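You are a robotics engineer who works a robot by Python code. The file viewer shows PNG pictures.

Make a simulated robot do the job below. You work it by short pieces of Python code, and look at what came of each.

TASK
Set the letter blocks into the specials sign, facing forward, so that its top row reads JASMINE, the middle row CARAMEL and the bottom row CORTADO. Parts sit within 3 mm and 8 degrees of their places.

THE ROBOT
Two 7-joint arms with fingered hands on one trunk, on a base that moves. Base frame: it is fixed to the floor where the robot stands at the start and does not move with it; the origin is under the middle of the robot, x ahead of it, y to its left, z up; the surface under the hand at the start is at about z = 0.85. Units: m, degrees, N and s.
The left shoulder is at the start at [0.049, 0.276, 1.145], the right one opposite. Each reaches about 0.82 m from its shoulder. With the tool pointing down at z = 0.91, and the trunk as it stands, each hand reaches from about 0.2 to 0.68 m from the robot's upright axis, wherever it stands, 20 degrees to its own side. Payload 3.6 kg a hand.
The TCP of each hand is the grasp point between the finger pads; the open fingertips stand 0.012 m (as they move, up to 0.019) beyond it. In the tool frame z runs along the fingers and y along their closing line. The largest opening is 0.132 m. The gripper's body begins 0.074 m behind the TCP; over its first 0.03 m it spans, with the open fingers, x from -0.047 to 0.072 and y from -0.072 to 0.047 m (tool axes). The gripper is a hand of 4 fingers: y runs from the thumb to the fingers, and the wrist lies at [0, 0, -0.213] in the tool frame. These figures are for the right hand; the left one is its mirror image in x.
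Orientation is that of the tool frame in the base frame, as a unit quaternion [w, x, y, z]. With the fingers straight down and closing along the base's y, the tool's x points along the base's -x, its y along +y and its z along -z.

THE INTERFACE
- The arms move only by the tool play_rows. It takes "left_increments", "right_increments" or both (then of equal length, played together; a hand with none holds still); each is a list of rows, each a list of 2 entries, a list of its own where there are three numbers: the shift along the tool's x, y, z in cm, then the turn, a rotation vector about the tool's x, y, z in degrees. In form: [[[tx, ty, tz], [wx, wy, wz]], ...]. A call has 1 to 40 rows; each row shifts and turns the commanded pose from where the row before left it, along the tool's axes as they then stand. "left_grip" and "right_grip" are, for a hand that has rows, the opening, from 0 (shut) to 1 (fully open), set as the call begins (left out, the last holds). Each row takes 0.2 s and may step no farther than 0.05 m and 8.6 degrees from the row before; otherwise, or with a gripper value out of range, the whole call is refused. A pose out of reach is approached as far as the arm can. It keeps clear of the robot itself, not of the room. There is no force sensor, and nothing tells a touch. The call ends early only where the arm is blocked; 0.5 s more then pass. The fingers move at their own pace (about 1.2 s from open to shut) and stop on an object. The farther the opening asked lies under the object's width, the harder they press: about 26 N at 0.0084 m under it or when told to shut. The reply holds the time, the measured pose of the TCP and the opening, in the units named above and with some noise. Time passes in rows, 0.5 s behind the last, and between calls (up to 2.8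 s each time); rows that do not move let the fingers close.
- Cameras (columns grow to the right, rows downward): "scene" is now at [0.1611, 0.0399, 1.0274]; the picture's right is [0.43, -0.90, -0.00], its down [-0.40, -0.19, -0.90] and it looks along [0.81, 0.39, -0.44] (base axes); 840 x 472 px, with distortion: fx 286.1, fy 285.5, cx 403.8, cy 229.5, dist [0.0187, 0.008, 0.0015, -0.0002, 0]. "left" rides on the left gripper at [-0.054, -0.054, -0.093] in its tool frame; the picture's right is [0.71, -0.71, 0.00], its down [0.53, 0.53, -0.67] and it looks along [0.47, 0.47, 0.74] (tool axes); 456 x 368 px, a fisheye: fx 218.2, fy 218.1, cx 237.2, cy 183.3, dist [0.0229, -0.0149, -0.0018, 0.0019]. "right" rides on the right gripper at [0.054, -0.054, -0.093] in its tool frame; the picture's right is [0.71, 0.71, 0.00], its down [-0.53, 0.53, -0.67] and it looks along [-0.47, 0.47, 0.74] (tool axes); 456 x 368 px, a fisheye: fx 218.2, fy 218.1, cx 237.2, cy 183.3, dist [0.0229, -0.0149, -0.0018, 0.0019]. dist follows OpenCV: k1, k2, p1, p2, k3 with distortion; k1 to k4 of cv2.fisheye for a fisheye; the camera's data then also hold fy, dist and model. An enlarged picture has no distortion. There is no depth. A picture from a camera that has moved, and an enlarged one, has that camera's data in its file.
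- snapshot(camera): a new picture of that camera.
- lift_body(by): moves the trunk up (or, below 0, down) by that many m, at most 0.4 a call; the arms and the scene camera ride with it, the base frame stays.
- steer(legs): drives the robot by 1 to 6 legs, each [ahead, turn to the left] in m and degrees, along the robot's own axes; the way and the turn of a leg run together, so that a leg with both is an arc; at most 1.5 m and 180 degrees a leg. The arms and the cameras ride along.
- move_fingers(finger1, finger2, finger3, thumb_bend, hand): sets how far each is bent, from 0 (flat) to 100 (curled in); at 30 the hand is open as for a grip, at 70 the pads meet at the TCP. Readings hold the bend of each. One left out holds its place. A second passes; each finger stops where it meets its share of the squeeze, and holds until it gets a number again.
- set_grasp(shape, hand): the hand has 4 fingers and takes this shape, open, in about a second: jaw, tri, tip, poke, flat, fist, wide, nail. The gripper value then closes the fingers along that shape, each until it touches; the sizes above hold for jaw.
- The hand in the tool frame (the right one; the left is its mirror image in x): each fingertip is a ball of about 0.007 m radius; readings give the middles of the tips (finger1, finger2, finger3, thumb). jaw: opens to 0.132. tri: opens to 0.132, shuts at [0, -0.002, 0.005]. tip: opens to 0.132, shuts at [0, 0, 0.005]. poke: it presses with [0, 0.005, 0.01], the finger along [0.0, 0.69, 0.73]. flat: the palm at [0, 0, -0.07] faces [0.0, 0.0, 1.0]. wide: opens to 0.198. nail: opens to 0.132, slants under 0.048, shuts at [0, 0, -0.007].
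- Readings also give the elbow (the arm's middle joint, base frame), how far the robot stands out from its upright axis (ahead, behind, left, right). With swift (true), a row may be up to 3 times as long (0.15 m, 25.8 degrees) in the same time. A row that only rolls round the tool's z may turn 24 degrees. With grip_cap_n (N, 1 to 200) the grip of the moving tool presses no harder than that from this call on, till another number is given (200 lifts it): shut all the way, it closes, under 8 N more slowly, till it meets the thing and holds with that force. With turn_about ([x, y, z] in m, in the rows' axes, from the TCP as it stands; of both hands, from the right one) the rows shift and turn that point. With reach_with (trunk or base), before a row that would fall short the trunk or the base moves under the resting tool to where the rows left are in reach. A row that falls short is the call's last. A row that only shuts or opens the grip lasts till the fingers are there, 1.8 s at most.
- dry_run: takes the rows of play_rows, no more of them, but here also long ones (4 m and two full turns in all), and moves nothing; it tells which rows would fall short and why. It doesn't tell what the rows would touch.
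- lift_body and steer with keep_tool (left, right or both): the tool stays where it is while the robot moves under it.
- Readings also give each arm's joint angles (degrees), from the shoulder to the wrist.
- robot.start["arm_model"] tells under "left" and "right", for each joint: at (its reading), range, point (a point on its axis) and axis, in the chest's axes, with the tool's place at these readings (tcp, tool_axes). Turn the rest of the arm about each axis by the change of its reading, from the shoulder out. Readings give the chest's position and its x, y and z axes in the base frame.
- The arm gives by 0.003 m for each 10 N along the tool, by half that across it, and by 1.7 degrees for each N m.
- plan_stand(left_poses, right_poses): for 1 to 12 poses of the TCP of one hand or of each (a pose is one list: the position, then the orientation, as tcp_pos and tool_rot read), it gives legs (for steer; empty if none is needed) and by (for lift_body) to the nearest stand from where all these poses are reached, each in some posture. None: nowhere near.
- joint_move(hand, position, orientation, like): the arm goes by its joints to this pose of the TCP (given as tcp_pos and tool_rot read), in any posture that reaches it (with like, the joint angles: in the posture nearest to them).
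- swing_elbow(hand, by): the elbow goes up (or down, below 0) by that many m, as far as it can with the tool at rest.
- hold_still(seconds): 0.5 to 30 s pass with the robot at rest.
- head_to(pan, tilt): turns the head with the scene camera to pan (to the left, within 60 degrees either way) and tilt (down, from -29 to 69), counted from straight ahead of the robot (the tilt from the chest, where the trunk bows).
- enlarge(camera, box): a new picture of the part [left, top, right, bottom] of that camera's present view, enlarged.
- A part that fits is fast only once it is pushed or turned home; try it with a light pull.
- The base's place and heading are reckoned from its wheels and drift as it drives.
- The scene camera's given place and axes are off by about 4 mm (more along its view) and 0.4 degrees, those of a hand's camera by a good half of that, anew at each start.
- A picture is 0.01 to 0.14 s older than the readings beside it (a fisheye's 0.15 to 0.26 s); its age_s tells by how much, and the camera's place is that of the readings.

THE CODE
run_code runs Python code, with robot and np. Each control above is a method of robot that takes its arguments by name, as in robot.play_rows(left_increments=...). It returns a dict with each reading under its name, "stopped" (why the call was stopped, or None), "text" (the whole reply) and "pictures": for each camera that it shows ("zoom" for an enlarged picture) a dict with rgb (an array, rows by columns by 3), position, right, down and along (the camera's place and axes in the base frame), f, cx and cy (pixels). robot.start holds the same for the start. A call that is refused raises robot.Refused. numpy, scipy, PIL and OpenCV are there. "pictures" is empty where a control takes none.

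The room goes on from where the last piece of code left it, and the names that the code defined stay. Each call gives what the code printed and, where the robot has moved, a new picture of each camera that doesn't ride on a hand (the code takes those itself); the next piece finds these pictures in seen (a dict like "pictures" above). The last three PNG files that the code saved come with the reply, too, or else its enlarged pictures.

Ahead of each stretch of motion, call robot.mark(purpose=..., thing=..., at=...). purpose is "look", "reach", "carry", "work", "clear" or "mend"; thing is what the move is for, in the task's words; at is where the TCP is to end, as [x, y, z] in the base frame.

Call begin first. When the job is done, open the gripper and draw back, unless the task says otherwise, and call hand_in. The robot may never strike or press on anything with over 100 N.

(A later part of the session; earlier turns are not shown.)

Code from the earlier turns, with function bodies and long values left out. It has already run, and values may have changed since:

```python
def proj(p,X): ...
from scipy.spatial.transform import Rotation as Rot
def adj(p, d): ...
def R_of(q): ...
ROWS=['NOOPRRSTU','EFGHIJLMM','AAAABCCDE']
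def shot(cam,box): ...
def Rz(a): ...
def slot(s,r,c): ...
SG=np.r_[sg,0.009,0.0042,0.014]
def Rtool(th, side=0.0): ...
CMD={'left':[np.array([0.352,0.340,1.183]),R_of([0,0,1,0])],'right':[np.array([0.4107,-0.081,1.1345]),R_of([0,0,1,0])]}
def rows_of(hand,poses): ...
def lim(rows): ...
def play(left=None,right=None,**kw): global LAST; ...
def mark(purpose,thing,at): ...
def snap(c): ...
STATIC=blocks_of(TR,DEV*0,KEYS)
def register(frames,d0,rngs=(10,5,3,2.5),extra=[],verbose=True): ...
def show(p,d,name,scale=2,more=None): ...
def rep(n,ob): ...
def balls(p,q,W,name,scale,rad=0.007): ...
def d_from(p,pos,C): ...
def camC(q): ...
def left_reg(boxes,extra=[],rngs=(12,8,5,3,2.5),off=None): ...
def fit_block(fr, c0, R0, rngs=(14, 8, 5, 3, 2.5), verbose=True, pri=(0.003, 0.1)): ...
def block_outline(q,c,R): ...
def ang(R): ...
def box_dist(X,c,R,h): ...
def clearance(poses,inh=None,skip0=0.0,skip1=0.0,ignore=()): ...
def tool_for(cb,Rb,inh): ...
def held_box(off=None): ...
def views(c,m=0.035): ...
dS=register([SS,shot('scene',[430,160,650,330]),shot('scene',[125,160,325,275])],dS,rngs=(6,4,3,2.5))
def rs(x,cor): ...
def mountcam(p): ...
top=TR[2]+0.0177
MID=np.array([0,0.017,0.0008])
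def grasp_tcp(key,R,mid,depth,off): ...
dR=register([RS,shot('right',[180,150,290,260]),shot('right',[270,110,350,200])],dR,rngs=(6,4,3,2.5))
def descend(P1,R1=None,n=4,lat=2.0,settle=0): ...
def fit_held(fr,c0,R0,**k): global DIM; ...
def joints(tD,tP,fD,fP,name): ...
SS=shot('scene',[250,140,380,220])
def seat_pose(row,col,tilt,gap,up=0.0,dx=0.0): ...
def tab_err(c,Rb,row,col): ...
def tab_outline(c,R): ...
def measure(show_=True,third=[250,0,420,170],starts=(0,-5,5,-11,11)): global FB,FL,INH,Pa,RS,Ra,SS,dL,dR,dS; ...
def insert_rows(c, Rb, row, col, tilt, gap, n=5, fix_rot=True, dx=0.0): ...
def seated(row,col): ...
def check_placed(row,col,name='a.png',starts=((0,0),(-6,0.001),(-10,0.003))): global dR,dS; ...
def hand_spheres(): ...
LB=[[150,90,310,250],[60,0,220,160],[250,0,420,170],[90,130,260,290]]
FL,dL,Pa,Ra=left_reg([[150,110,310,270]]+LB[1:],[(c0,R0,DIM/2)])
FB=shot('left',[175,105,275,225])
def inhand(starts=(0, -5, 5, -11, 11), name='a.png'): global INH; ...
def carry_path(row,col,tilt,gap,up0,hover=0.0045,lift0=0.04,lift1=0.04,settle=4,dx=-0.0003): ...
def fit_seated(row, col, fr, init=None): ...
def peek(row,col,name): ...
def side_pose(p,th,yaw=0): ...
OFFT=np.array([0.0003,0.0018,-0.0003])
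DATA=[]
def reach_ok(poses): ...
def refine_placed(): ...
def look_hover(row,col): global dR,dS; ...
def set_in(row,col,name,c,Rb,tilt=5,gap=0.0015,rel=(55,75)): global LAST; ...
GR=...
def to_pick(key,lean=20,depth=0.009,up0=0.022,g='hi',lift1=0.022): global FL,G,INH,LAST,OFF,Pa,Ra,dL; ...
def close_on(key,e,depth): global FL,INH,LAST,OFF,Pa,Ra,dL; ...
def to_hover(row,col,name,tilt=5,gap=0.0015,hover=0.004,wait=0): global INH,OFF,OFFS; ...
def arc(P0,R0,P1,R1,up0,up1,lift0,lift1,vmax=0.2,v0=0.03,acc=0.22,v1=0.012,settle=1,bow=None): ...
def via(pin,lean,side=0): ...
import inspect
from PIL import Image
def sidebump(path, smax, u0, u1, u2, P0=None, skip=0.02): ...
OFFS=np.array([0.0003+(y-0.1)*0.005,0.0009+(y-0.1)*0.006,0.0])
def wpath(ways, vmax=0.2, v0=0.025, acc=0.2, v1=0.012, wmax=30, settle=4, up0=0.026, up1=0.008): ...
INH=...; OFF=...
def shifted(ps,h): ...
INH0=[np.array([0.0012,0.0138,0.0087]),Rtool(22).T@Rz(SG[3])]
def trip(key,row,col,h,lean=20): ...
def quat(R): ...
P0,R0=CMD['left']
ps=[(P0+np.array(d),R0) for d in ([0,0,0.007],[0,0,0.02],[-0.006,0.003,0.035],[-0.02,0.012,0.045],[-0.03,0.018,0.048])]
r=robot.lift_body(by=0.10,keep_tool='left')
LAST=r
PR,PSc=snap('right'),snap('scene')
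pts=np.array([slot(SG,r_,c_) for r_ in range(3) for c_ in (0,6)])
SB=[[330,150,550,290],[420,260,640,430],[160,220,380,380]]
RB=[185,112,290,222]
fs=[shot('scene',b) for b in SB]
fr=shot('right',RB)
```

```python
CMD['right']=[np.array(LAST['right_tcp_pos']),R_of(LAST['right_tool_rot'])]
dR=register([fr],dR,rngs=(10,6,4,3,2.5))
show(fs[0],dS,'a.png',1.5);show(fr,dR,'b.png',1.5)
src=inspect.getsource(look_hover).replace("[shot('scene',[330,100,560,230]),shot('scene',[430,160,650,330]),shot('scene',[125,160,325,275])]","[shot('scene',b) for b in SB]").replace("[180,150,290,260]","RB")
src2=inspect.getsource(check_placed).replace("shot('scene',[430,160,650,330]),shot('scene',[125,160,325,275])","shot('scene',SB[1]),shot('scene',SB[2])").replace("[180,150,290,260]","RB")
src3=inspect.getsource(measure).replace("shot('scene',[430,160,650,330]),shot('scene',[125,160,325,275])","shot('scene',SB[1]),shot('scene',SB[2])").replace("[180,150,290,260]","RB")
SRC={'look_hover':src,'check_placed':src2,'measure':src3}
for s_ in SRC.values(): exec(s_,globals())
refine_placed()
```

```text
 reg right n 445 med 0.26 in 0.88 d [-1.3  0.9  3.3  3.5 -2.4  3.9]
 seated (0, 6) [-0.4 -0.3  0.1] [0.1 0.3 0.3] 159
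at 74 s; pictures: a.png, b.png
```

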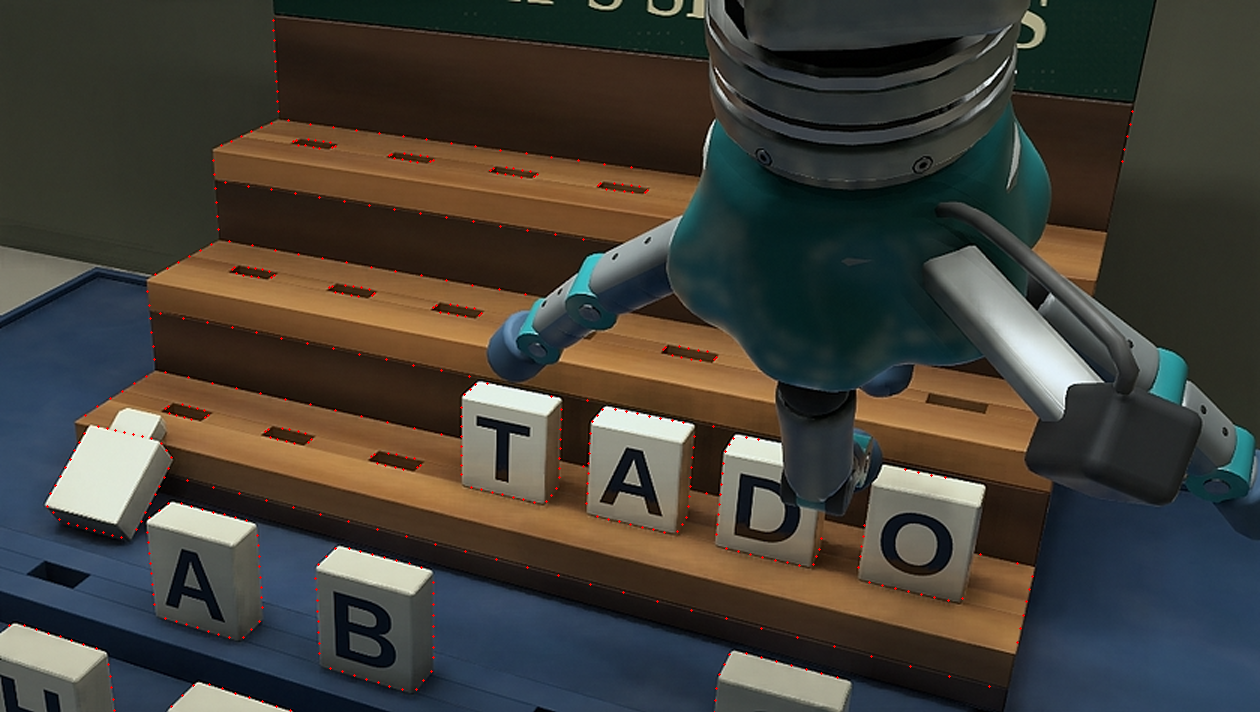

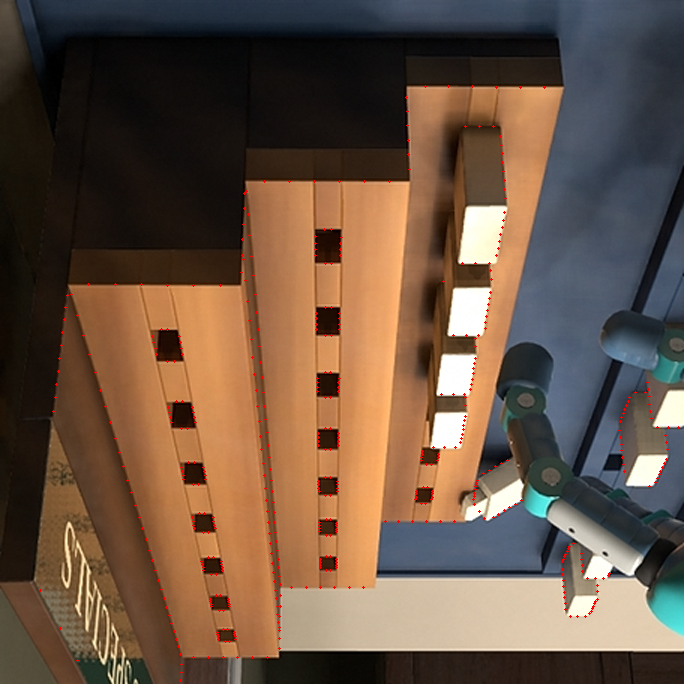

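```python
def pre(key,row,col,lean=20,up0=0.022):
    P0,R0=CMD['left'];R=Rtool(lean);Pg=grasp_tcp(key,R,MID,0.009,OFFT);Ph=Pg+[0,0,0.026]
    Rb=Rz(SG[3])@Rot.from_rotvec([0,np.radians(-4),0]).as_matrix();Pf,Rf=tool_for(slot(SG,row,col)+Rb[:,2]*0.02,Rb,INH0)
    a=arc(P0,R0,Ph,R,up0,0.005,0.018,0.022,settle=0)[1:]+[(Pg,R)]
    b=arc(Pg,R,Pf+[0,0,0.015],Rf,0.026,0.008,0.045,0.045,settle=0)[1:]+[(Pf,Rf)]
    ps=a+b
    while len(ps)>40: ps.pop(int(np.argmin([np.linalg.norm(p[0]-q[0]) for p,q in zip(ps[2:],ps)]))+1)
    ok,d=reach_ok(ps)
    old=CMD['left'];CMD['left']=[Pf+[0,0,0.015],Rf];cl=clearance([(Pf,Rf)],None);CMD['left']=old
    print('pre',key,(row,col),ok,d if not ok else '',cl['hand']);return ok
for key,row,col in [((0,4),0,2),((0,2),0,1),((0,5),1,2)]: pre(key,row,col,up0=0.0)
```

```text
pre (0, 4) (0, 2) True  (0.0034, ('sign', 1), 0)
pre (0, 2) (0, 1) True  (0.0034, ('sign', 1), 0)
pre (0, 5) (1, 2) True  (0.0034, ('sign', 2), 0)
at 74 s; pictures: scene
```

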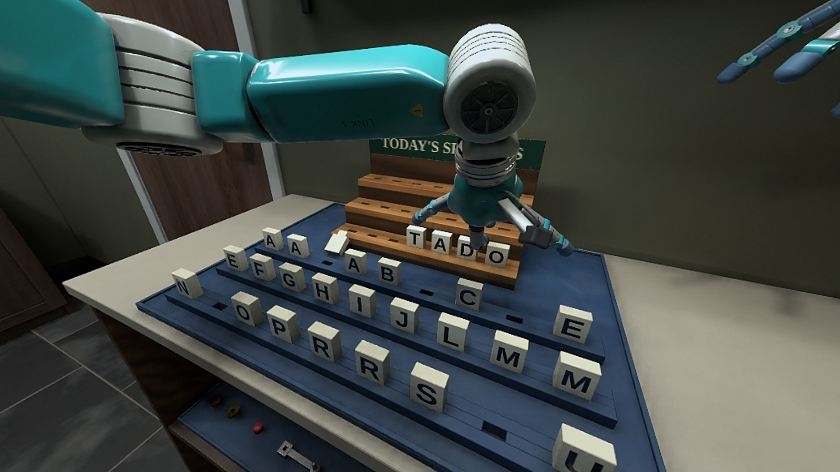

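```python
to_pick((0,4),lean=20,up0=0.0);print(LAST['left_joint angles'],LAST['left_elbow'])
```

```text
letter block R rows 15 k 0 (0.0121, (0, 4), 10) [3.7 1.6]
left t 77.5 stopped None read-cmd mm [ 3.8 -0.1  0.2] deg [-0.13 -0.28 -0.14]
 reg left n 280 med 0.16 in 0.93 d [ 2.   0.3 -2.   1.7  2.5 -3.7]
 actual-cmd mm [ 1.91  1.36 -0.4 ] deg [ 0.06 -0.35 -0.09]
 mid [ 2.5 -0.5 17. ] [5.0, 55.0, 5.0, 73.0] right elbow y -0.3206
left t 78.7 stopped None read-cmd mm [ 2.8  1.9 -0.2] deg [-0.13 -0.28 -0.14]
 grip [5.0, 56.0, 5.0, 77.0] [[-0.0001, 0.0298, 0.0059], [0.0003, 0.0066, -0.0033]]
 inhand n 51 [-0.46 14.8   9.01] phi 21.6 ang [0.5 1.6 1.2] change [-0.43  0.19 -0.02]
[21.0, 43.9, -47.2, 141.6, -152.1, 104.8, -110.6] [0.1493, 0.4763, 1.0106]
at 80 s; pictures: scene, c.png
```

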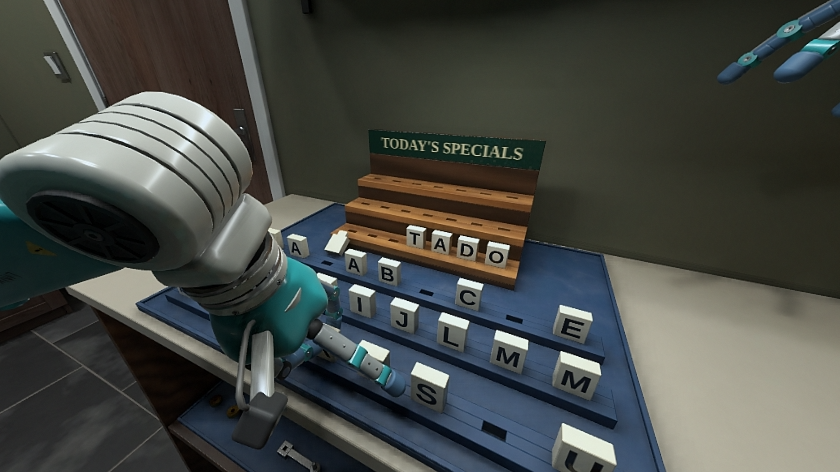

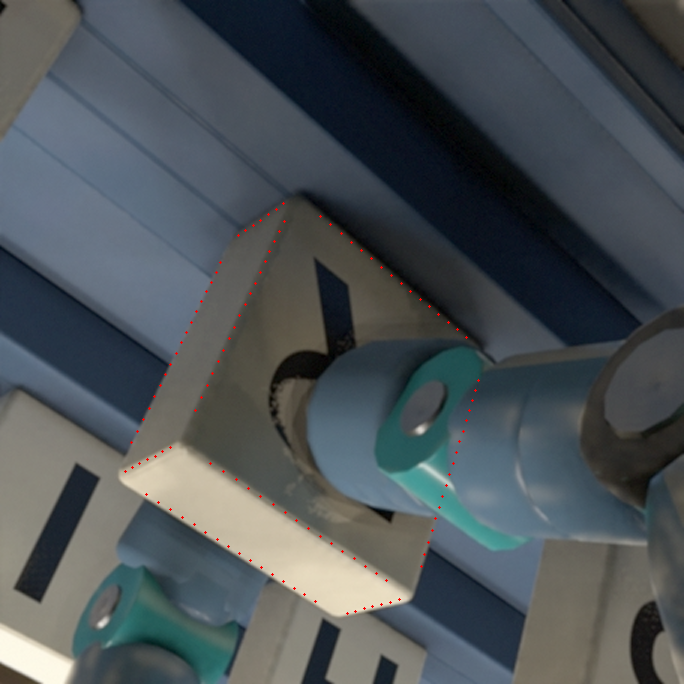

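```python
OFFT=np.array([0.0017,0.0014,-0.0004]);OFFS0=np.array([0.0015,0.0008,0.0])
def to_hover(row,col,name,tilt=4,gap=0.0015,wait=0,hover=0.0045):
    global OFF,INH,OFFS
    y=slot(SG,row,col)[1];OFFS=OFFS0+np.array([(y-0.1)*0.005,(y-0.1)*0.006,0.0])
    INH=[INH[0]-[0,0.0007,0],INH[1]]
    path,Pf=carry_path(row,col,tilt,gap,0.026,hover=hover,settle=4,dx=0.0 if row<2 else -0.0005)
    mark('carry',name,Pf)
    r=play([tuple(CMD['left'])]*wait+path);assert not r['stopped'];OFF=OFFS.copy()
    return look_hover(row,col)
print(robot.snapshot(camera='left').get('left_bend'))
c,Rb,dis=to_hover(0,2,'letter block R',tilt=4);print(dis)
```

```text
None
 carry rows 17 k 0 {'hand': (0.0163, ('sign', 1), 11), 'block': (0.0122, ('s', 0, 3), 10)} end {'hand': (0.0089, ('sign', 1), 0), 'block': (1, None)}
left t 83.5 stopped None read-cmd mm [2.5 0.7 0.4] deg [-0.16 -0.2  -0.01]
 inhand n 56 [-0.82 13.96  8.82] phi 21.6 ang [ 0.8 -4.  -0.9] change [-0.36 -0.14 -0.19]
 bend [5.0, 56.0, 5.0, 78.0]
 reg left n 284 med 0.27 in 0.77 d [ 1.3 -1.4 -2.6 -0.5 -0.4 -5.1]
 actual-cmd mm [ 1.96  1.99 -0.48] deg [-0.05 -0.31 -0.03]
 block fit [('left', 64, 63, 0.15), ('right', 45, 40, 0.34), ('scene', 9, 7, 0.47)]
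 left only 55 [-0.1 -0.  -0.1] [ 0.8 -4.4 -0.9] | block [0.5708 0.2555 0.9166] ang [ 0.1 -2.3 -1. ] in hand [-0.81 14.05  8.69] phi 23.6 change [ 0.01  0.09 -0.13]
 tab tip rel slot [-0.91 -0.07  4.35] outside only [-1.11  0.57  4.23] 44
0.0001976908588124164
at 84 s; pictures: scene, a.png
```

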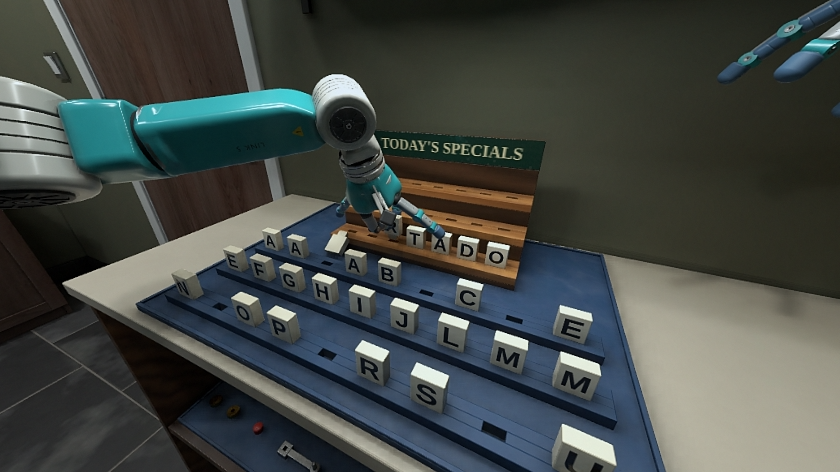

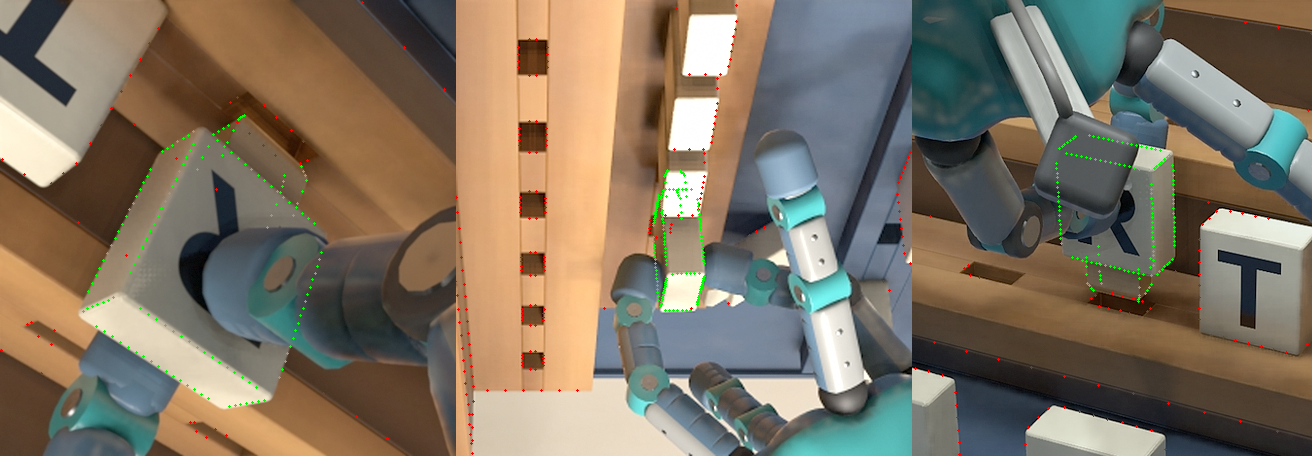

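```python
def peek(row,col,name):
    RS,SS=views(seated(row,col)[0]+[0,0,0.008]);ims=[(255*(p['rgb']/255.)**0.7).astype(np.uint8) for p in(RS,SS)]
    Image.fromarray(np.hstack([ims[0],ims[1][:456,120:720]])).save(name)
    c0,R0=seated(row,col);Rg=R0@Rot.from_rotvec([0,np.radians(-4),0]).as_matrix()
    c,Rb,n=fit_held([(RS,dR),(SS,dS)],c0-[0,0,0.0185]+Rg[:,2]*0.02,Rg,rngs=(12,8,5,3,2.5),verbose=False,pri=(.002,.03))
    print(' in slot',((c-c0)*1000).round(1),ang(Rb),n);return c-c0,n
set_in(0,2,'letter block R',c,Rb,tilt=3,gap=0.0013)
```

```text
left t 84.8 stopped None read-cmd mm [ 1.5 -0.6  2. ] deg [-0.45 -0.51 -0.09]
 in slot [-2.5 -0.3  0.1] [-1.7 -3.5  1.9] 22
 open 85.7 [5.0, 55.0, 5.0, 76.0]
 placed (0, 2) off mm [-1.1  0.2 -0.1] ang [ 1.  -2.1  0.3] n 46
at 86 s; pictures: scene, b.png
```

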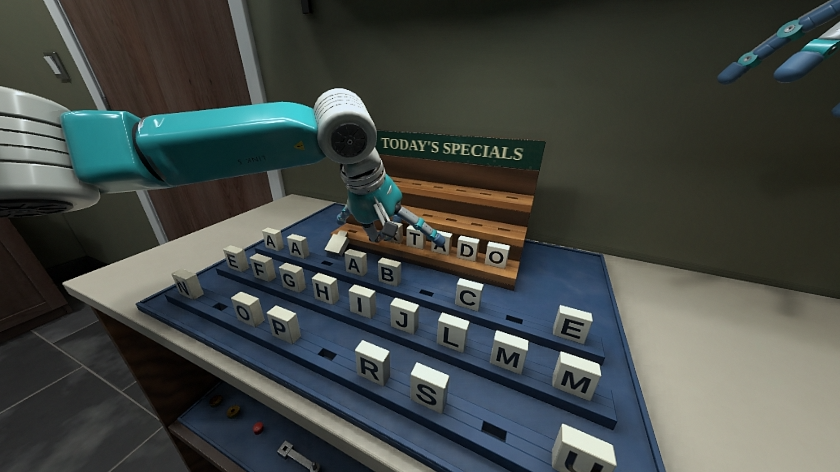

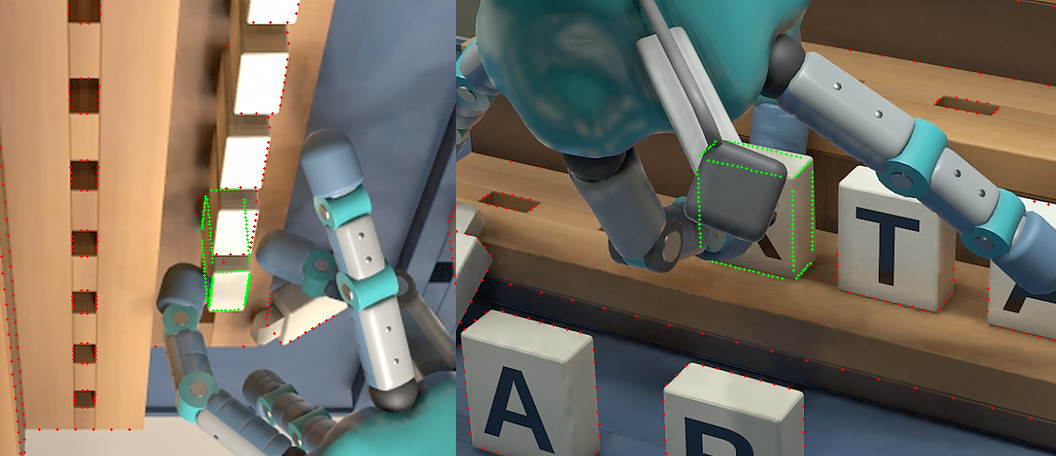

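```python
print(LAST['left_fingertips'])
if pre((0,2),0,1): to_pick((0,2),lean=20);print(LAST['left_joint angles'],LAST['left_elbow'])
```

```text
[[-0.0975, 0.0002, -0.011], [0.0, 0.0323, 0.0052], [0.097, -0.0005, -0.011], [-0.0004, -0.0002, 0.0013]]
pre (0, 2) (0, 1) True  (0.0008, ('sign', 1), 0)
letter block O rows 15 k 0 (0.008, ('s', 0, 2), 1) [3.9 1.4]
left t 89.2 stopped None read-cmd mm [ 1.1  0.1 -1.1] deg [-0.25  0.13  0.08]
 reg left n 416 med 0.2 in 0.94 d [ 2.8  0.7 -1.5  2.5  2.8 -3.7]
 actual-cmd mm [-0.21  1.81 -1.49] deg [-0.02  0.04  0.11]
 mid [-1.   0.4 15.9] [5.0, 55.0, 5.0, 76.0] right elbow y -0.3206
left t 90.3 stopped None read-cmd mm [ 3.1 -1.3 -0.3] deg [-0.25 -0.03  0.08]
 grip [5.0, 57.0, 5.0, 77.0] [[-0.0004, 0.0293, 0.0062], [0.0002, 0.0057, -0.0019]]
 inhand n 50 [ 1.42 12.98 10.33] phi 21.9 ang [0.6 1.9 0.5] change [ 1.38 -1.62  1.19]
[-5.8, 36.7, -7.0, 140.8, -149.6, 103.2, -149.0] [0.0193, 0.4663, 0.9679]
at 92 s; pictures: scene, c.png
```

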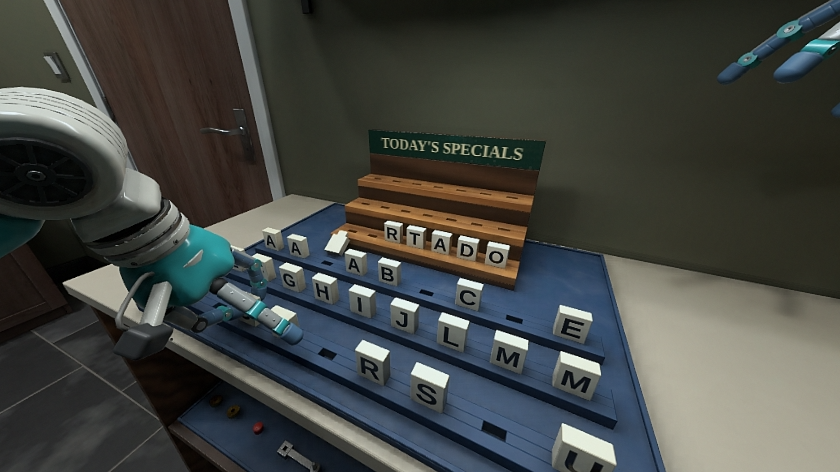

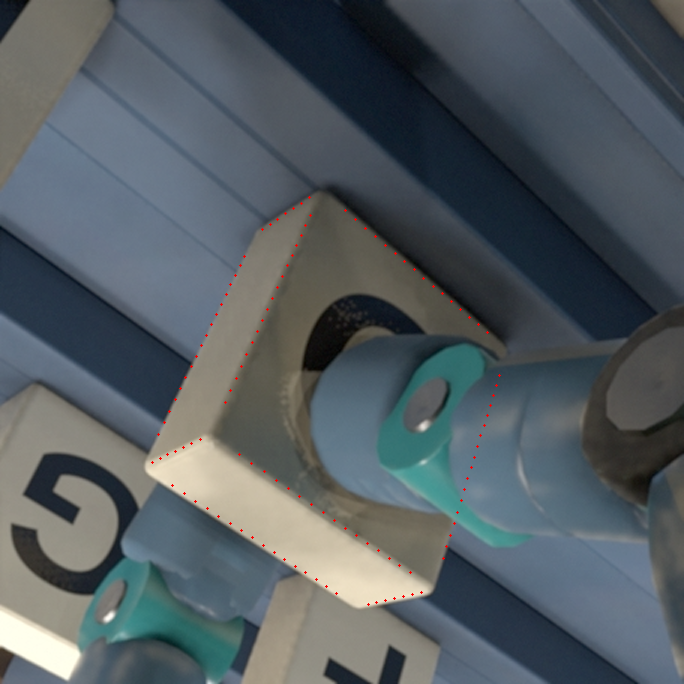

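```python
INH=[INH[0]+[0,0.0005,0],INH[1]]
c,Rb,dis=to_hover(0,1,'letter block O',tilt=4);print(dis)
```

```text
carry rows 17 k 0 {'hand': (0.0179, ('sign', 1), 11), 'block': (0.0126, (1, 2), 4)} end {'hand': (0.011, ('sign', 1), 0), 'block': (1, None)}
left t 95.1 stopped None read-cmd mm [ 1.4 -0.1  1.3] deg [-0.2   0.06 -0.05]
 inhand n 62 [ 1.29 12.83 10.12] phi 25.8 ang [-0.9 -0.1 -0.5] change [-0.14  0.05 -0.22]
 bend [5.0, 57.0, 5.0, 79.0]
 seated (0, 2) [-0.2 -0.6  0.1] [0.2 0.  0.4] 144
 reg left n 299 med 0.41 in 0.69 d [ 2.9 -0.8 -1.8 -2.9 -2.5 -4.7]
 actual-cmd mm [ 1.13  1.54 -0.07] deg [-0.16 -0.35 -0.12]
 block fit [('left', 60, 58, 0.23), ('right', 35, 34, 0.35), ('scene', 36, 17, 1.23)]
 left only 51 [ 0.  -0.  -0.2] [ 0.1 -3.3 -1.1] | block [0.5699 0.3009 0.9172] ang [-1.  -0.5 -0.8] in hand [ 1.18 12.6   9.81] phi 25.8 change [-0.11 -0.24 -0.3 ]
 tab tip rel slot [-3.13 -1.28  4.86] outside only [-3.51 -1.2   5.57] 63
0.000708071876525438
at 95 s; pictures: scene, a.png
```

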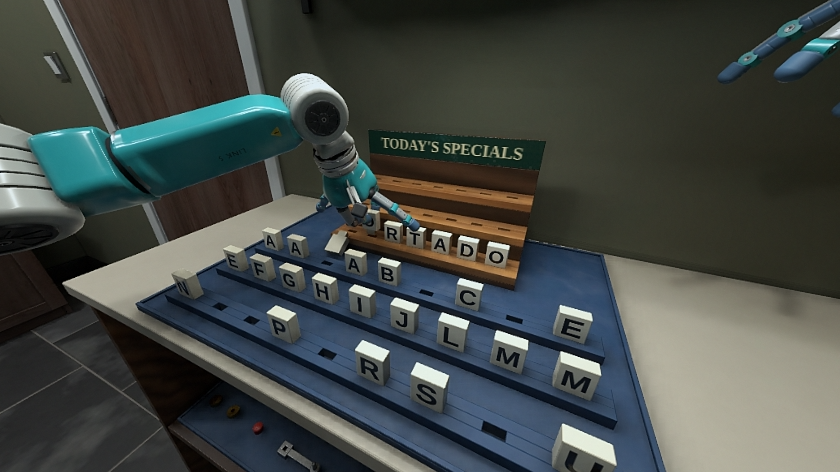

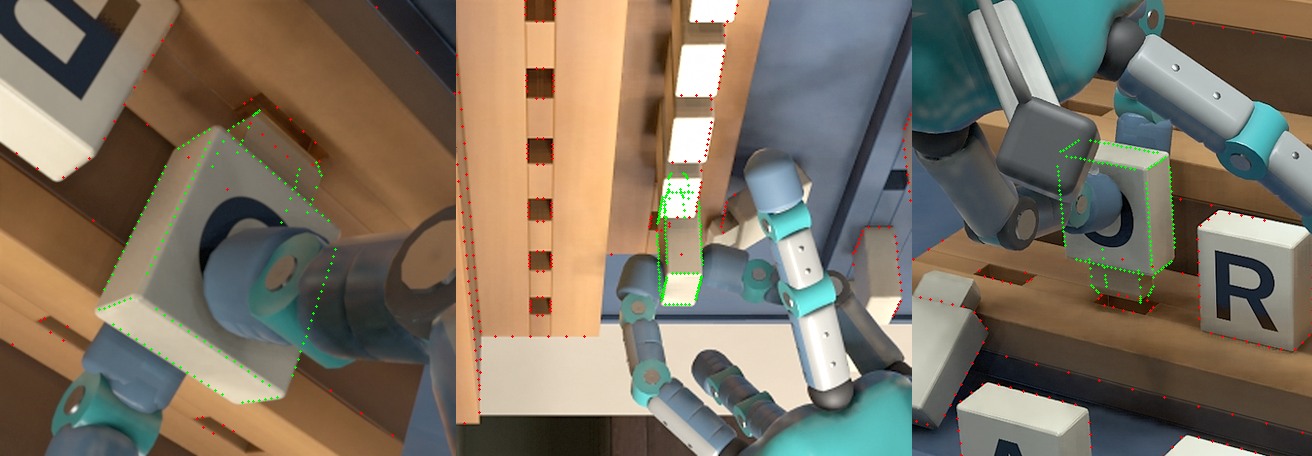

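```python
c,Rb,dis=look_hover(0,1);print(dis)
ims=[]
for p,d in [(FB,dL),(SS,dS)]:
    p2=dict(p);p2['rgb']=(255*(p['rgb']/255.)**0.6).astype(np.uint8)
    ims.append(show(p2,d,None,2,np.r_[block_outline(adj(p,d),c,Rb),tab_outline(c,Rb)]))
print([i.shape for i in ims])
Image.fromarray(np.hstack([ims[0][:900],ims[1][:900,450:1250]])).save('b.png')
```

```text
inhand n 62 [ 1.29 12.84 10.12] phi 25.8 ang [-0.9 -0.1 -0.5] change [0.11 0.24 0.3 ]
 bend [5.0, 57.0, 5.0, 79.0]
 reg left n 301 med 0.43 in 0.68 d [ 2.8 -0.8 -1.9 -2.9 -2.2 -4.6]
 actual-cmd mm [ 1.11  1.53 -0.04] deg [-0.16 -0.34 -0.11]
 block fit [('left', 60, 58, 0.22), ('right', 35, 34, 0.35), ('scene', 36, 17, 1.18)]
 left only 51 [ 0.  -0.  -0.2] [ 0.1 -3.3 -1.1] | block [0.5699 0.3009 0.9172] ang [-1.  -0.5 -0.8] in hand [ 1.18 12.61  9.83] phi 25.8 change [-0.1  -0.23 -0.29]
 tab tip rel slot [-3.12 -1.27  4.88] outside only [-3.5  -1.19  5.57] 63
0.0006940289202283719
[(912, 912, 3), (950, 1680, 3)]
at 95 s; pictures: a.png, b.png
```

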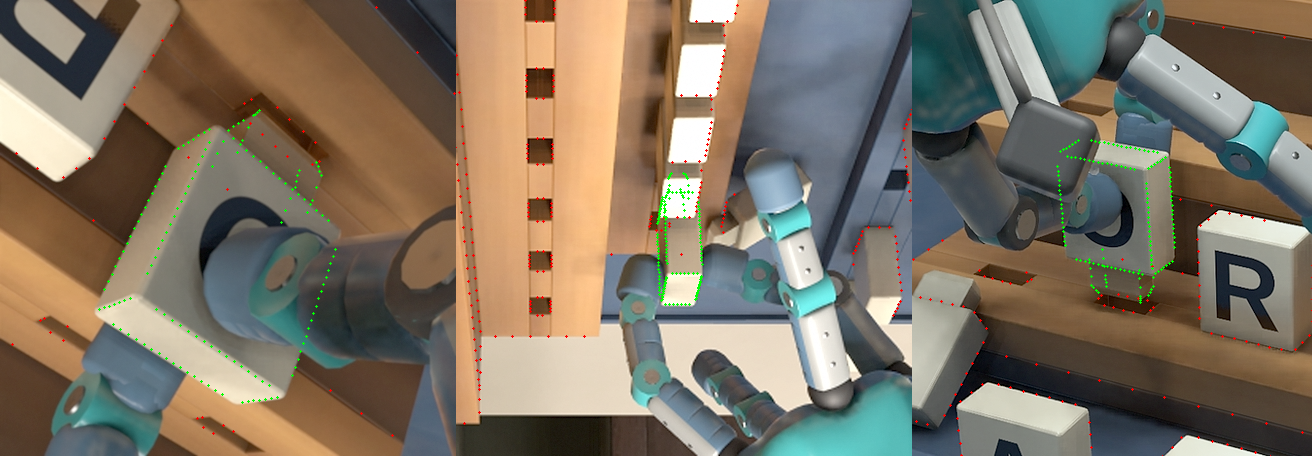

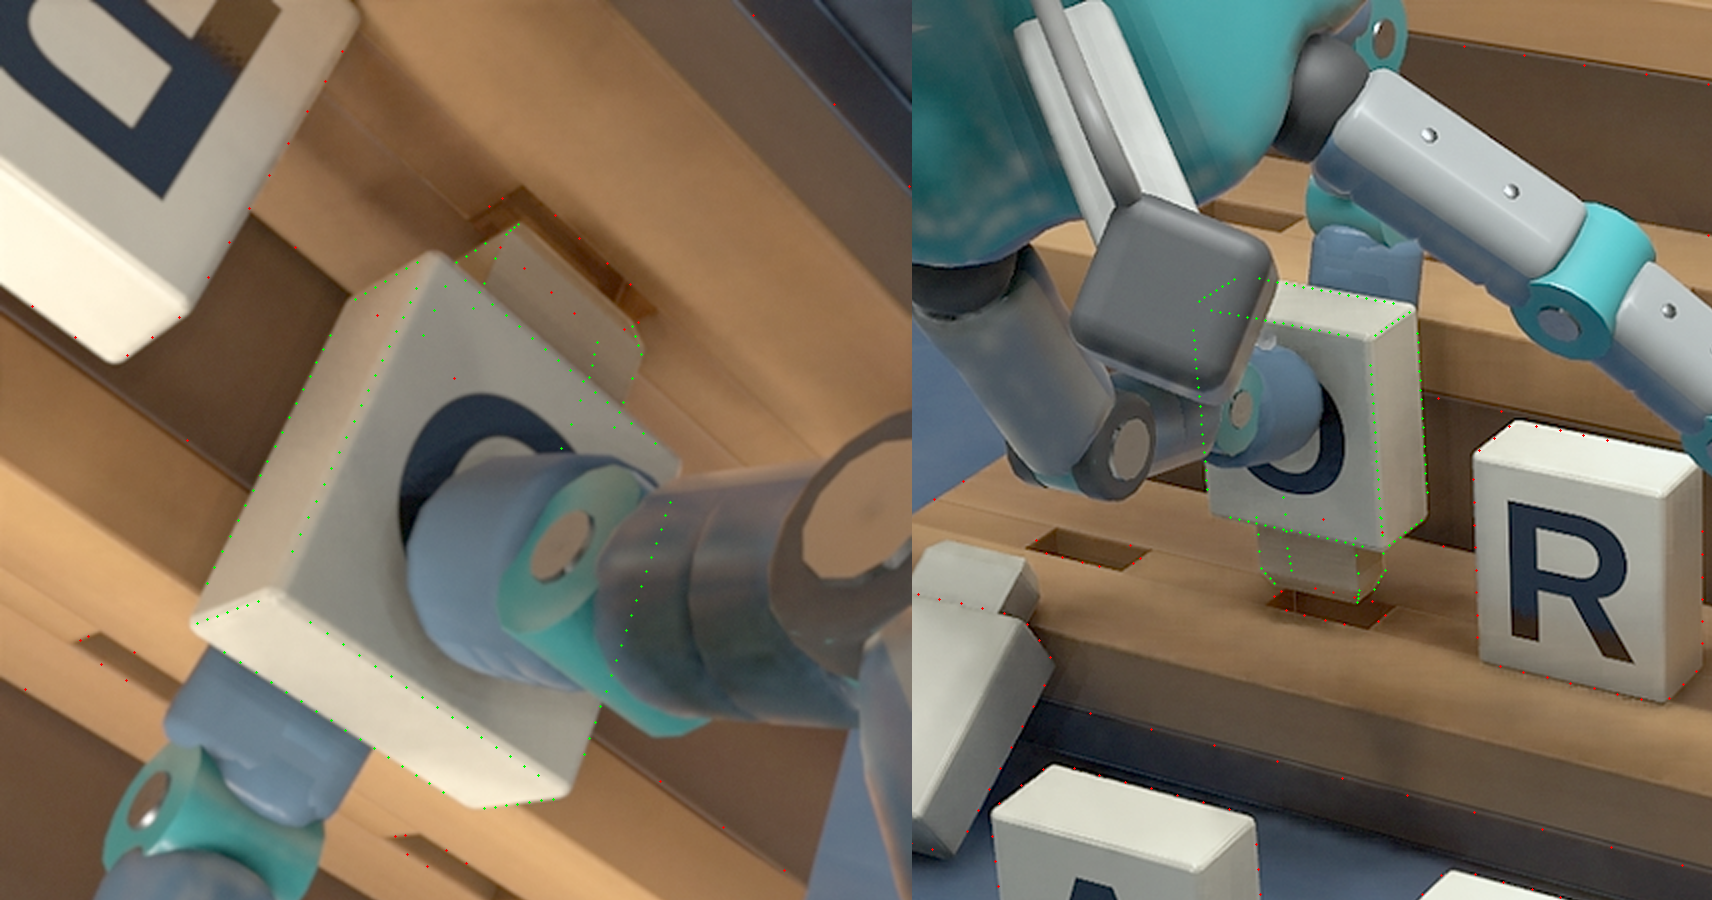

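```python
set_in(0,1,'letter block O',c,Rb,tilt=1.5,gap=0.0012)
```

```text
left t 96.4 stopped None read-cmd mm [1.6 0.3 1.8] deg [-0.03 -0.17 -0.26]
 in slot [-1.2  0.3  1.5] [-2.7 -1.4  0.7] 45
 open 97.4 [4.0, 55.0, 5.0, 75.0]
 placed (0, 1) off mm [ 0.1 -0.4  0.7] ang [ 2.5  0.1 -0.4] n 53
at 97 s; pictures: scene, b.png
```

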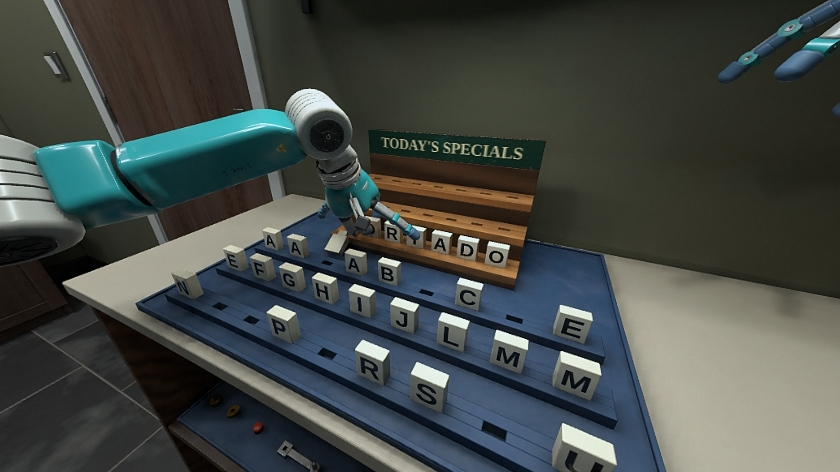

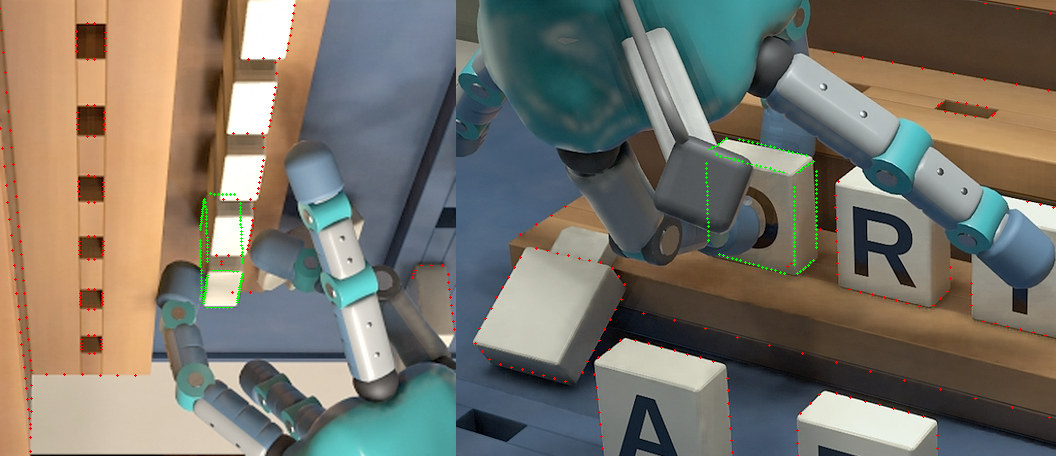

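```python
OFFT=np.array([0.0009,0.0016,-0.0007]);OFFS0=np.array([0.0002,0.0008,0.0])
def fetch(key,row,col,lean=20,tilt=4,**kw):
    assert pre(key,row,col,lean)
    name='letter block '+ROWS[key[0]][key[1]]
    to_pick(key,lean=lean,**kw)
    assert np.abs(INH[0]-[0,0.014,0.009]).max()<0.0028,INH[0]
    o=to_hover(row,col,name,tilt=tilt);print(o[2],LAST['left_joint angles']);return o
c,Rb,dis=fetch((2,1),1,1)
```

```text
pre (2, 1) (1, 1) True  (0.0009, ('sign', 2), 0)
letter block A rows 14 k 7 (0.0043, ('s', 0, 1), 1) [3.9 1.7]
left t 100.3 stopped None read-cmd mm [0.7 0.2 1.3] deg [-0.3  -0.11 -0.09]
 reg left n 387 med 0.27 in 0.79 d [ 2.5  0.9 -1.7  0.7  1.8 -3.8]
 actual-cmd mm [0.47 2.03 0.45] deg [-0.01 -0.09 -0.09]
 mid [ 0.5  0.4 18.2] [4.0, 55.0, 5.0, 75.0] right elbow y -0.3206
left t 101.6 stopped None read-cmd mm [ 0.6 -0.8 -0.1] deg [-0.47 -0.12 -0.04]
 grip [4.0, 57.0, 5.0, 77.0] [[-0.0006, 0.0278, 0.0057], [0.0001, 0.0045, -0.0028]]
 inhand n 66 [ 1.04 13.69  7.86] phi 21.8 ang [0.2 1.8 0.5] change [ 1.06 -0.91 -1.25]
 carry rows 16 k 0 {'hand': (0.0156, ('sign', 2), 10), 'block': (0.0171, ('sign', 1), 10)} end {'hand': (0.0096, ('sign', 2), 0), 'block': (1, None)}
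left t 106.1 stopped None read-cmd mm [ 3.2 -0.5  0.6] deg [-0.24  0.06  0.18]
 inhand n 54 [ 1.04 13.35  7.28] phi 25.8 ang [0.7 0.  1.3] change [ 0.    0.36 -0.58]
 bend [4.0, 57.0, 4.0, 77.0]
 seated (0, 1) [ 0.  -0.2  0. ] [-0.   0.1  0. ] 137
 reg left n 382 med 0.26 in 0.81 d [ 2.1  0.1 -1.8 -1.8  2.5 -3.8]
 actual-cmd mm [ 1.98 -0.03 -0.08] deg [-0.11 -0.06  0.16]
 block fit [('left', 68, 56, 0.18), ('right', 68, 51, 0.24), ('scene', 39, 27, 0.59)]
 left only 64 [ 0.4  0.1 -0.1] [-0.3  2.2  1. ] | block [0.6243 0.2991 0.9577] ang [-0.4  2.7  0.2] in hand [ 0.95 13.17  6.86] phi 28.5 change [-0.09 -0.18 -0.42]
 tab tip rel slot [-2.49 -2.27  5.39] outside only [-2.63 -2.43  5.79] 85
0.000393268346482202 [47.1, 39.2, -29.5, 83.7, -137.1, 84.5, -149.0]
at 106 s; pictures: scene, c.png, a.png
```

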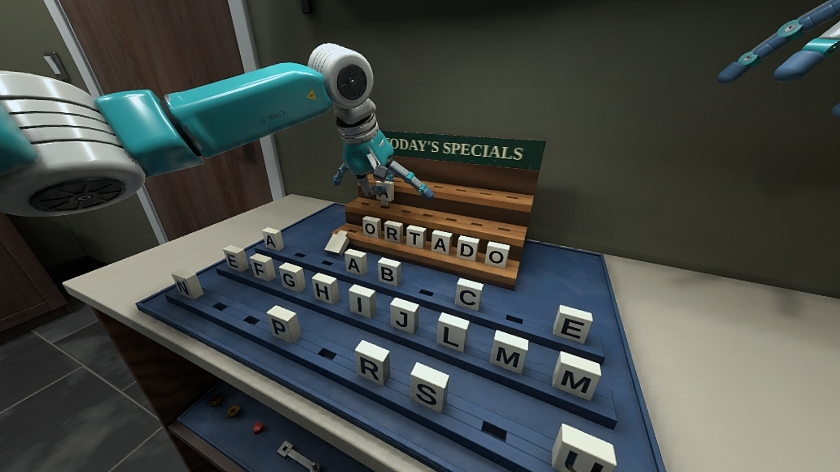

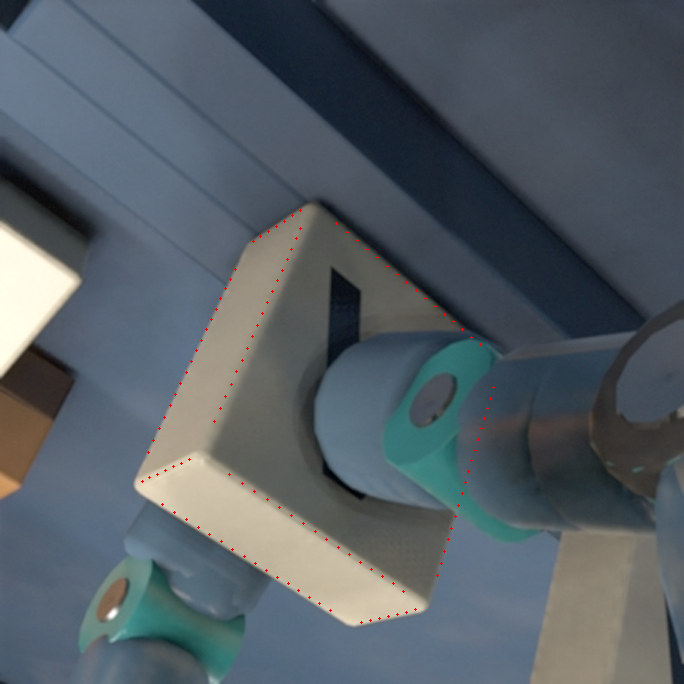

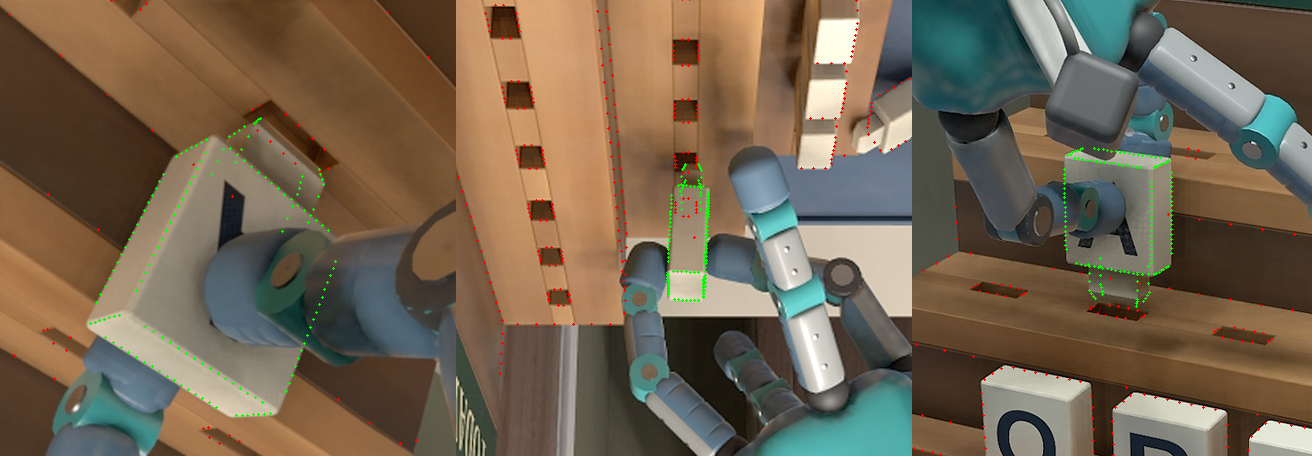

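```python
def to_pick(key,lean=20,depth=0.009,up0=0.024,g='hi',lift1=0.022):
    global OFF,FL,dL,Pa,Ra,INH,LAST,G
    G=GR[g];name='letter block '+ROWS[key[0]][key[1]];OFF=OFFT.copy();R=Rtool(lean)
    Pg=grasp_tcp(key,R,G['mid'],depth,OFF);Phv=Pg+[G['xd'],0,0.017+depth]
    for k in range(8):
        path=arc(*CMD['left'],Phv,R,up0,0.005,0.018+0.008*k,lift1+0.008*k,v0=0.03,acc=0.22,settle=3)
        cl=clearance(path,None,up0*1.25,0.006)
        if cl['hand'][0]>0.006: break
    print(name,'rows',len(path),'k',k,cl['hand'],np.round(lim(rows_of('left',path)),1));assert k<7
    ok,d=reach_ok(path+[(Pg,R)]);assert ok,d
    mark('reach',name,Pg)
    r=play(path);assert not r['stopped']
    FL,dL,Pa,Ra=left_reg(LB)
    cA=STATIC[key][0];e=Pa+Ra@G['mid']-[cA[0],cA[1],top];print(' mid',(e*1000).round(1),r['left_bend'],'right elbow y',r['right_elbow'][1]);DATA.append(('hover',key,CMD['left'][0].copy(),Pa-CMD['left'][0]))
    if np.abs(Pa-CMD['left'][0]-OFF).max()>0.003: show(FL[0],dL,'a.png');raise RuntimeError('hover off')
    close_on(key,e,depth)
def phi(): return np.degrees(np.arctan2(INH[1][2,0],INH[1][1,0]))
def put(row,col,name,c,Rb,lean=27,**kw):
    t=float(np.clip(lean-phi(),0.5,5));print(' tilt',round(t,1));set_in(row,col,'letter block '+name,c,Rb,tilt=t,gap=0.0011+t*0.00008,**kw)
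put(1,1,'A',c,Rb)
```

```text
tilt 0.5
left t 107.4 stopped None read-cmd mm [1.3 0.3 1.1] deg [-0.16  0.07 -0.18]
 in slot [-0.8  1.2  1.8] [-3.2 -0.  -0.8] 72
 open 108.3 [4.0, 55.0, 4.0, 74.0]
 placed (1, 1) off mm [-0.7  0.3  1.1] ang [-0.8  0.1 -0.4] n 69
at 108 s; pictures: scene, b.png
```

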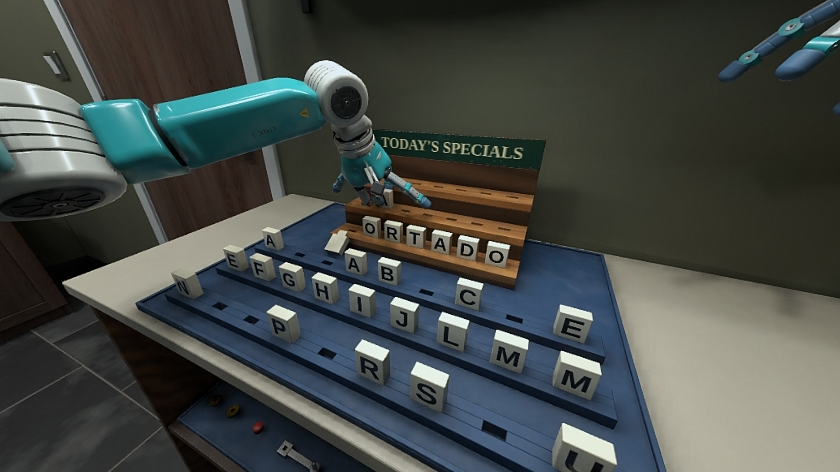

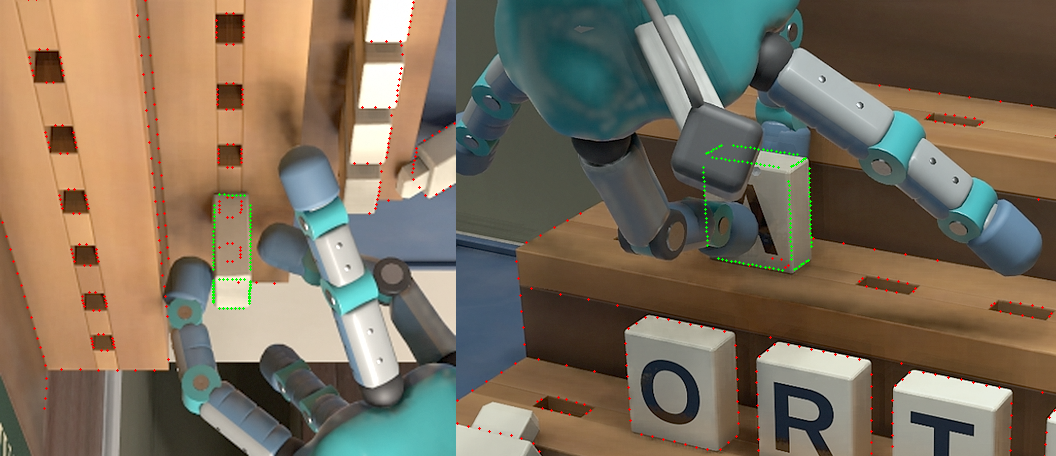

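```python
c,Rb,dis=fetch((0,5),1,2)
```

```text
pre (0, 5) (1, 2) True  (0.0026, ('sign', 2), 0)
letter block R rows 17 k 0 (0.0127, (0, 5), 12) [4.  1.5]
left t 111.8 stopped None read-cmd mm [ 1.3  0.  -0.8] deg [-0.29 -0.28 -0.17]
 reg left n 235 med 0.14 in 0.92 d [ 3.  -0.6 -2.   0.2  2.7 -4.6]
 actual-cmd mm [ 0.35  0.82 -0.28] deg [-0.16 -0.43 -0.26]
 mid [ 0.3 -0.8 17.5] [4.0, 55.0, 4.0, 74.0] right elbow y -0.3206
left t 112.9 stopped None read-cmd mm [ 2.9 -0.4 -0.7] deg [-0.29 -0.28 -0.17]
 grip [4.0, 57.0, 4.0, 80.0] [[-0.0003, 0.0278, 0.0056], [-0.0005, 0.0061, -0.0032]]
 inhand n 53 [ 0.   13.73  9.11] phi 22.1 ang [0.5 2.1 1. ] change [ 0.06 -0.88  0.1 ]
 carry rows 19 k 0 {'hand': (0.0171, ('sign', 2), 13), 'block': (0.0153, ('s', 1, 1), 13)} end {'hand': (0.0102, ('sign', 2), 0), 'block': (1, None)}
left t 117.7 stopped None read-cmd mm [1.9 0.9 1. ] deg [-0.04 -0.09  0.  ]
 inhand n 57 [-0.09 13.91  8.57] phi 29.5 ang [0.2 3.4 0.5] change [-0.09  0.87 -0.53]
 bend [4.0, 56.0, 4.0, 81.0]
 seated (1, 1) [0.7 0.7 0.3] [-0.1 -0.  -0.5] 39
 reg left n 403 med 0.31 in 0.76 d [ 2.4  0.7 -3.  -0.4  2.2 -2.5]
 actual-cmd mm [0.68 1.69 0.8 ] deg [ 0.1  -0.1  -0.02]
 block fit [('left', 64, 51, 0.23), ('right', 58, 40, 0.36), ('scene', 32, 19, 0.39)]
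 left only 62 [ 0.3  0.1 -0.1] [0.3 3.3 0.5] | block [0.6232 0.2549 0.9587] ang [-0.1  4.1 -1.7] in hand [-0.17 13.63  8.28] phi 30.2 change [-0.08 -0.28 -0.29]
 tab tip rel slot [-3.87 -0.23  6.35] outside only [-4.15 -0.32  6.91] 70
0.000551601763473438 [65.3, 49.8, -63.7, 85.7, -119.8, 68.8, -130.3]
at 118 s; pictures: scene, c.png, a.png
```

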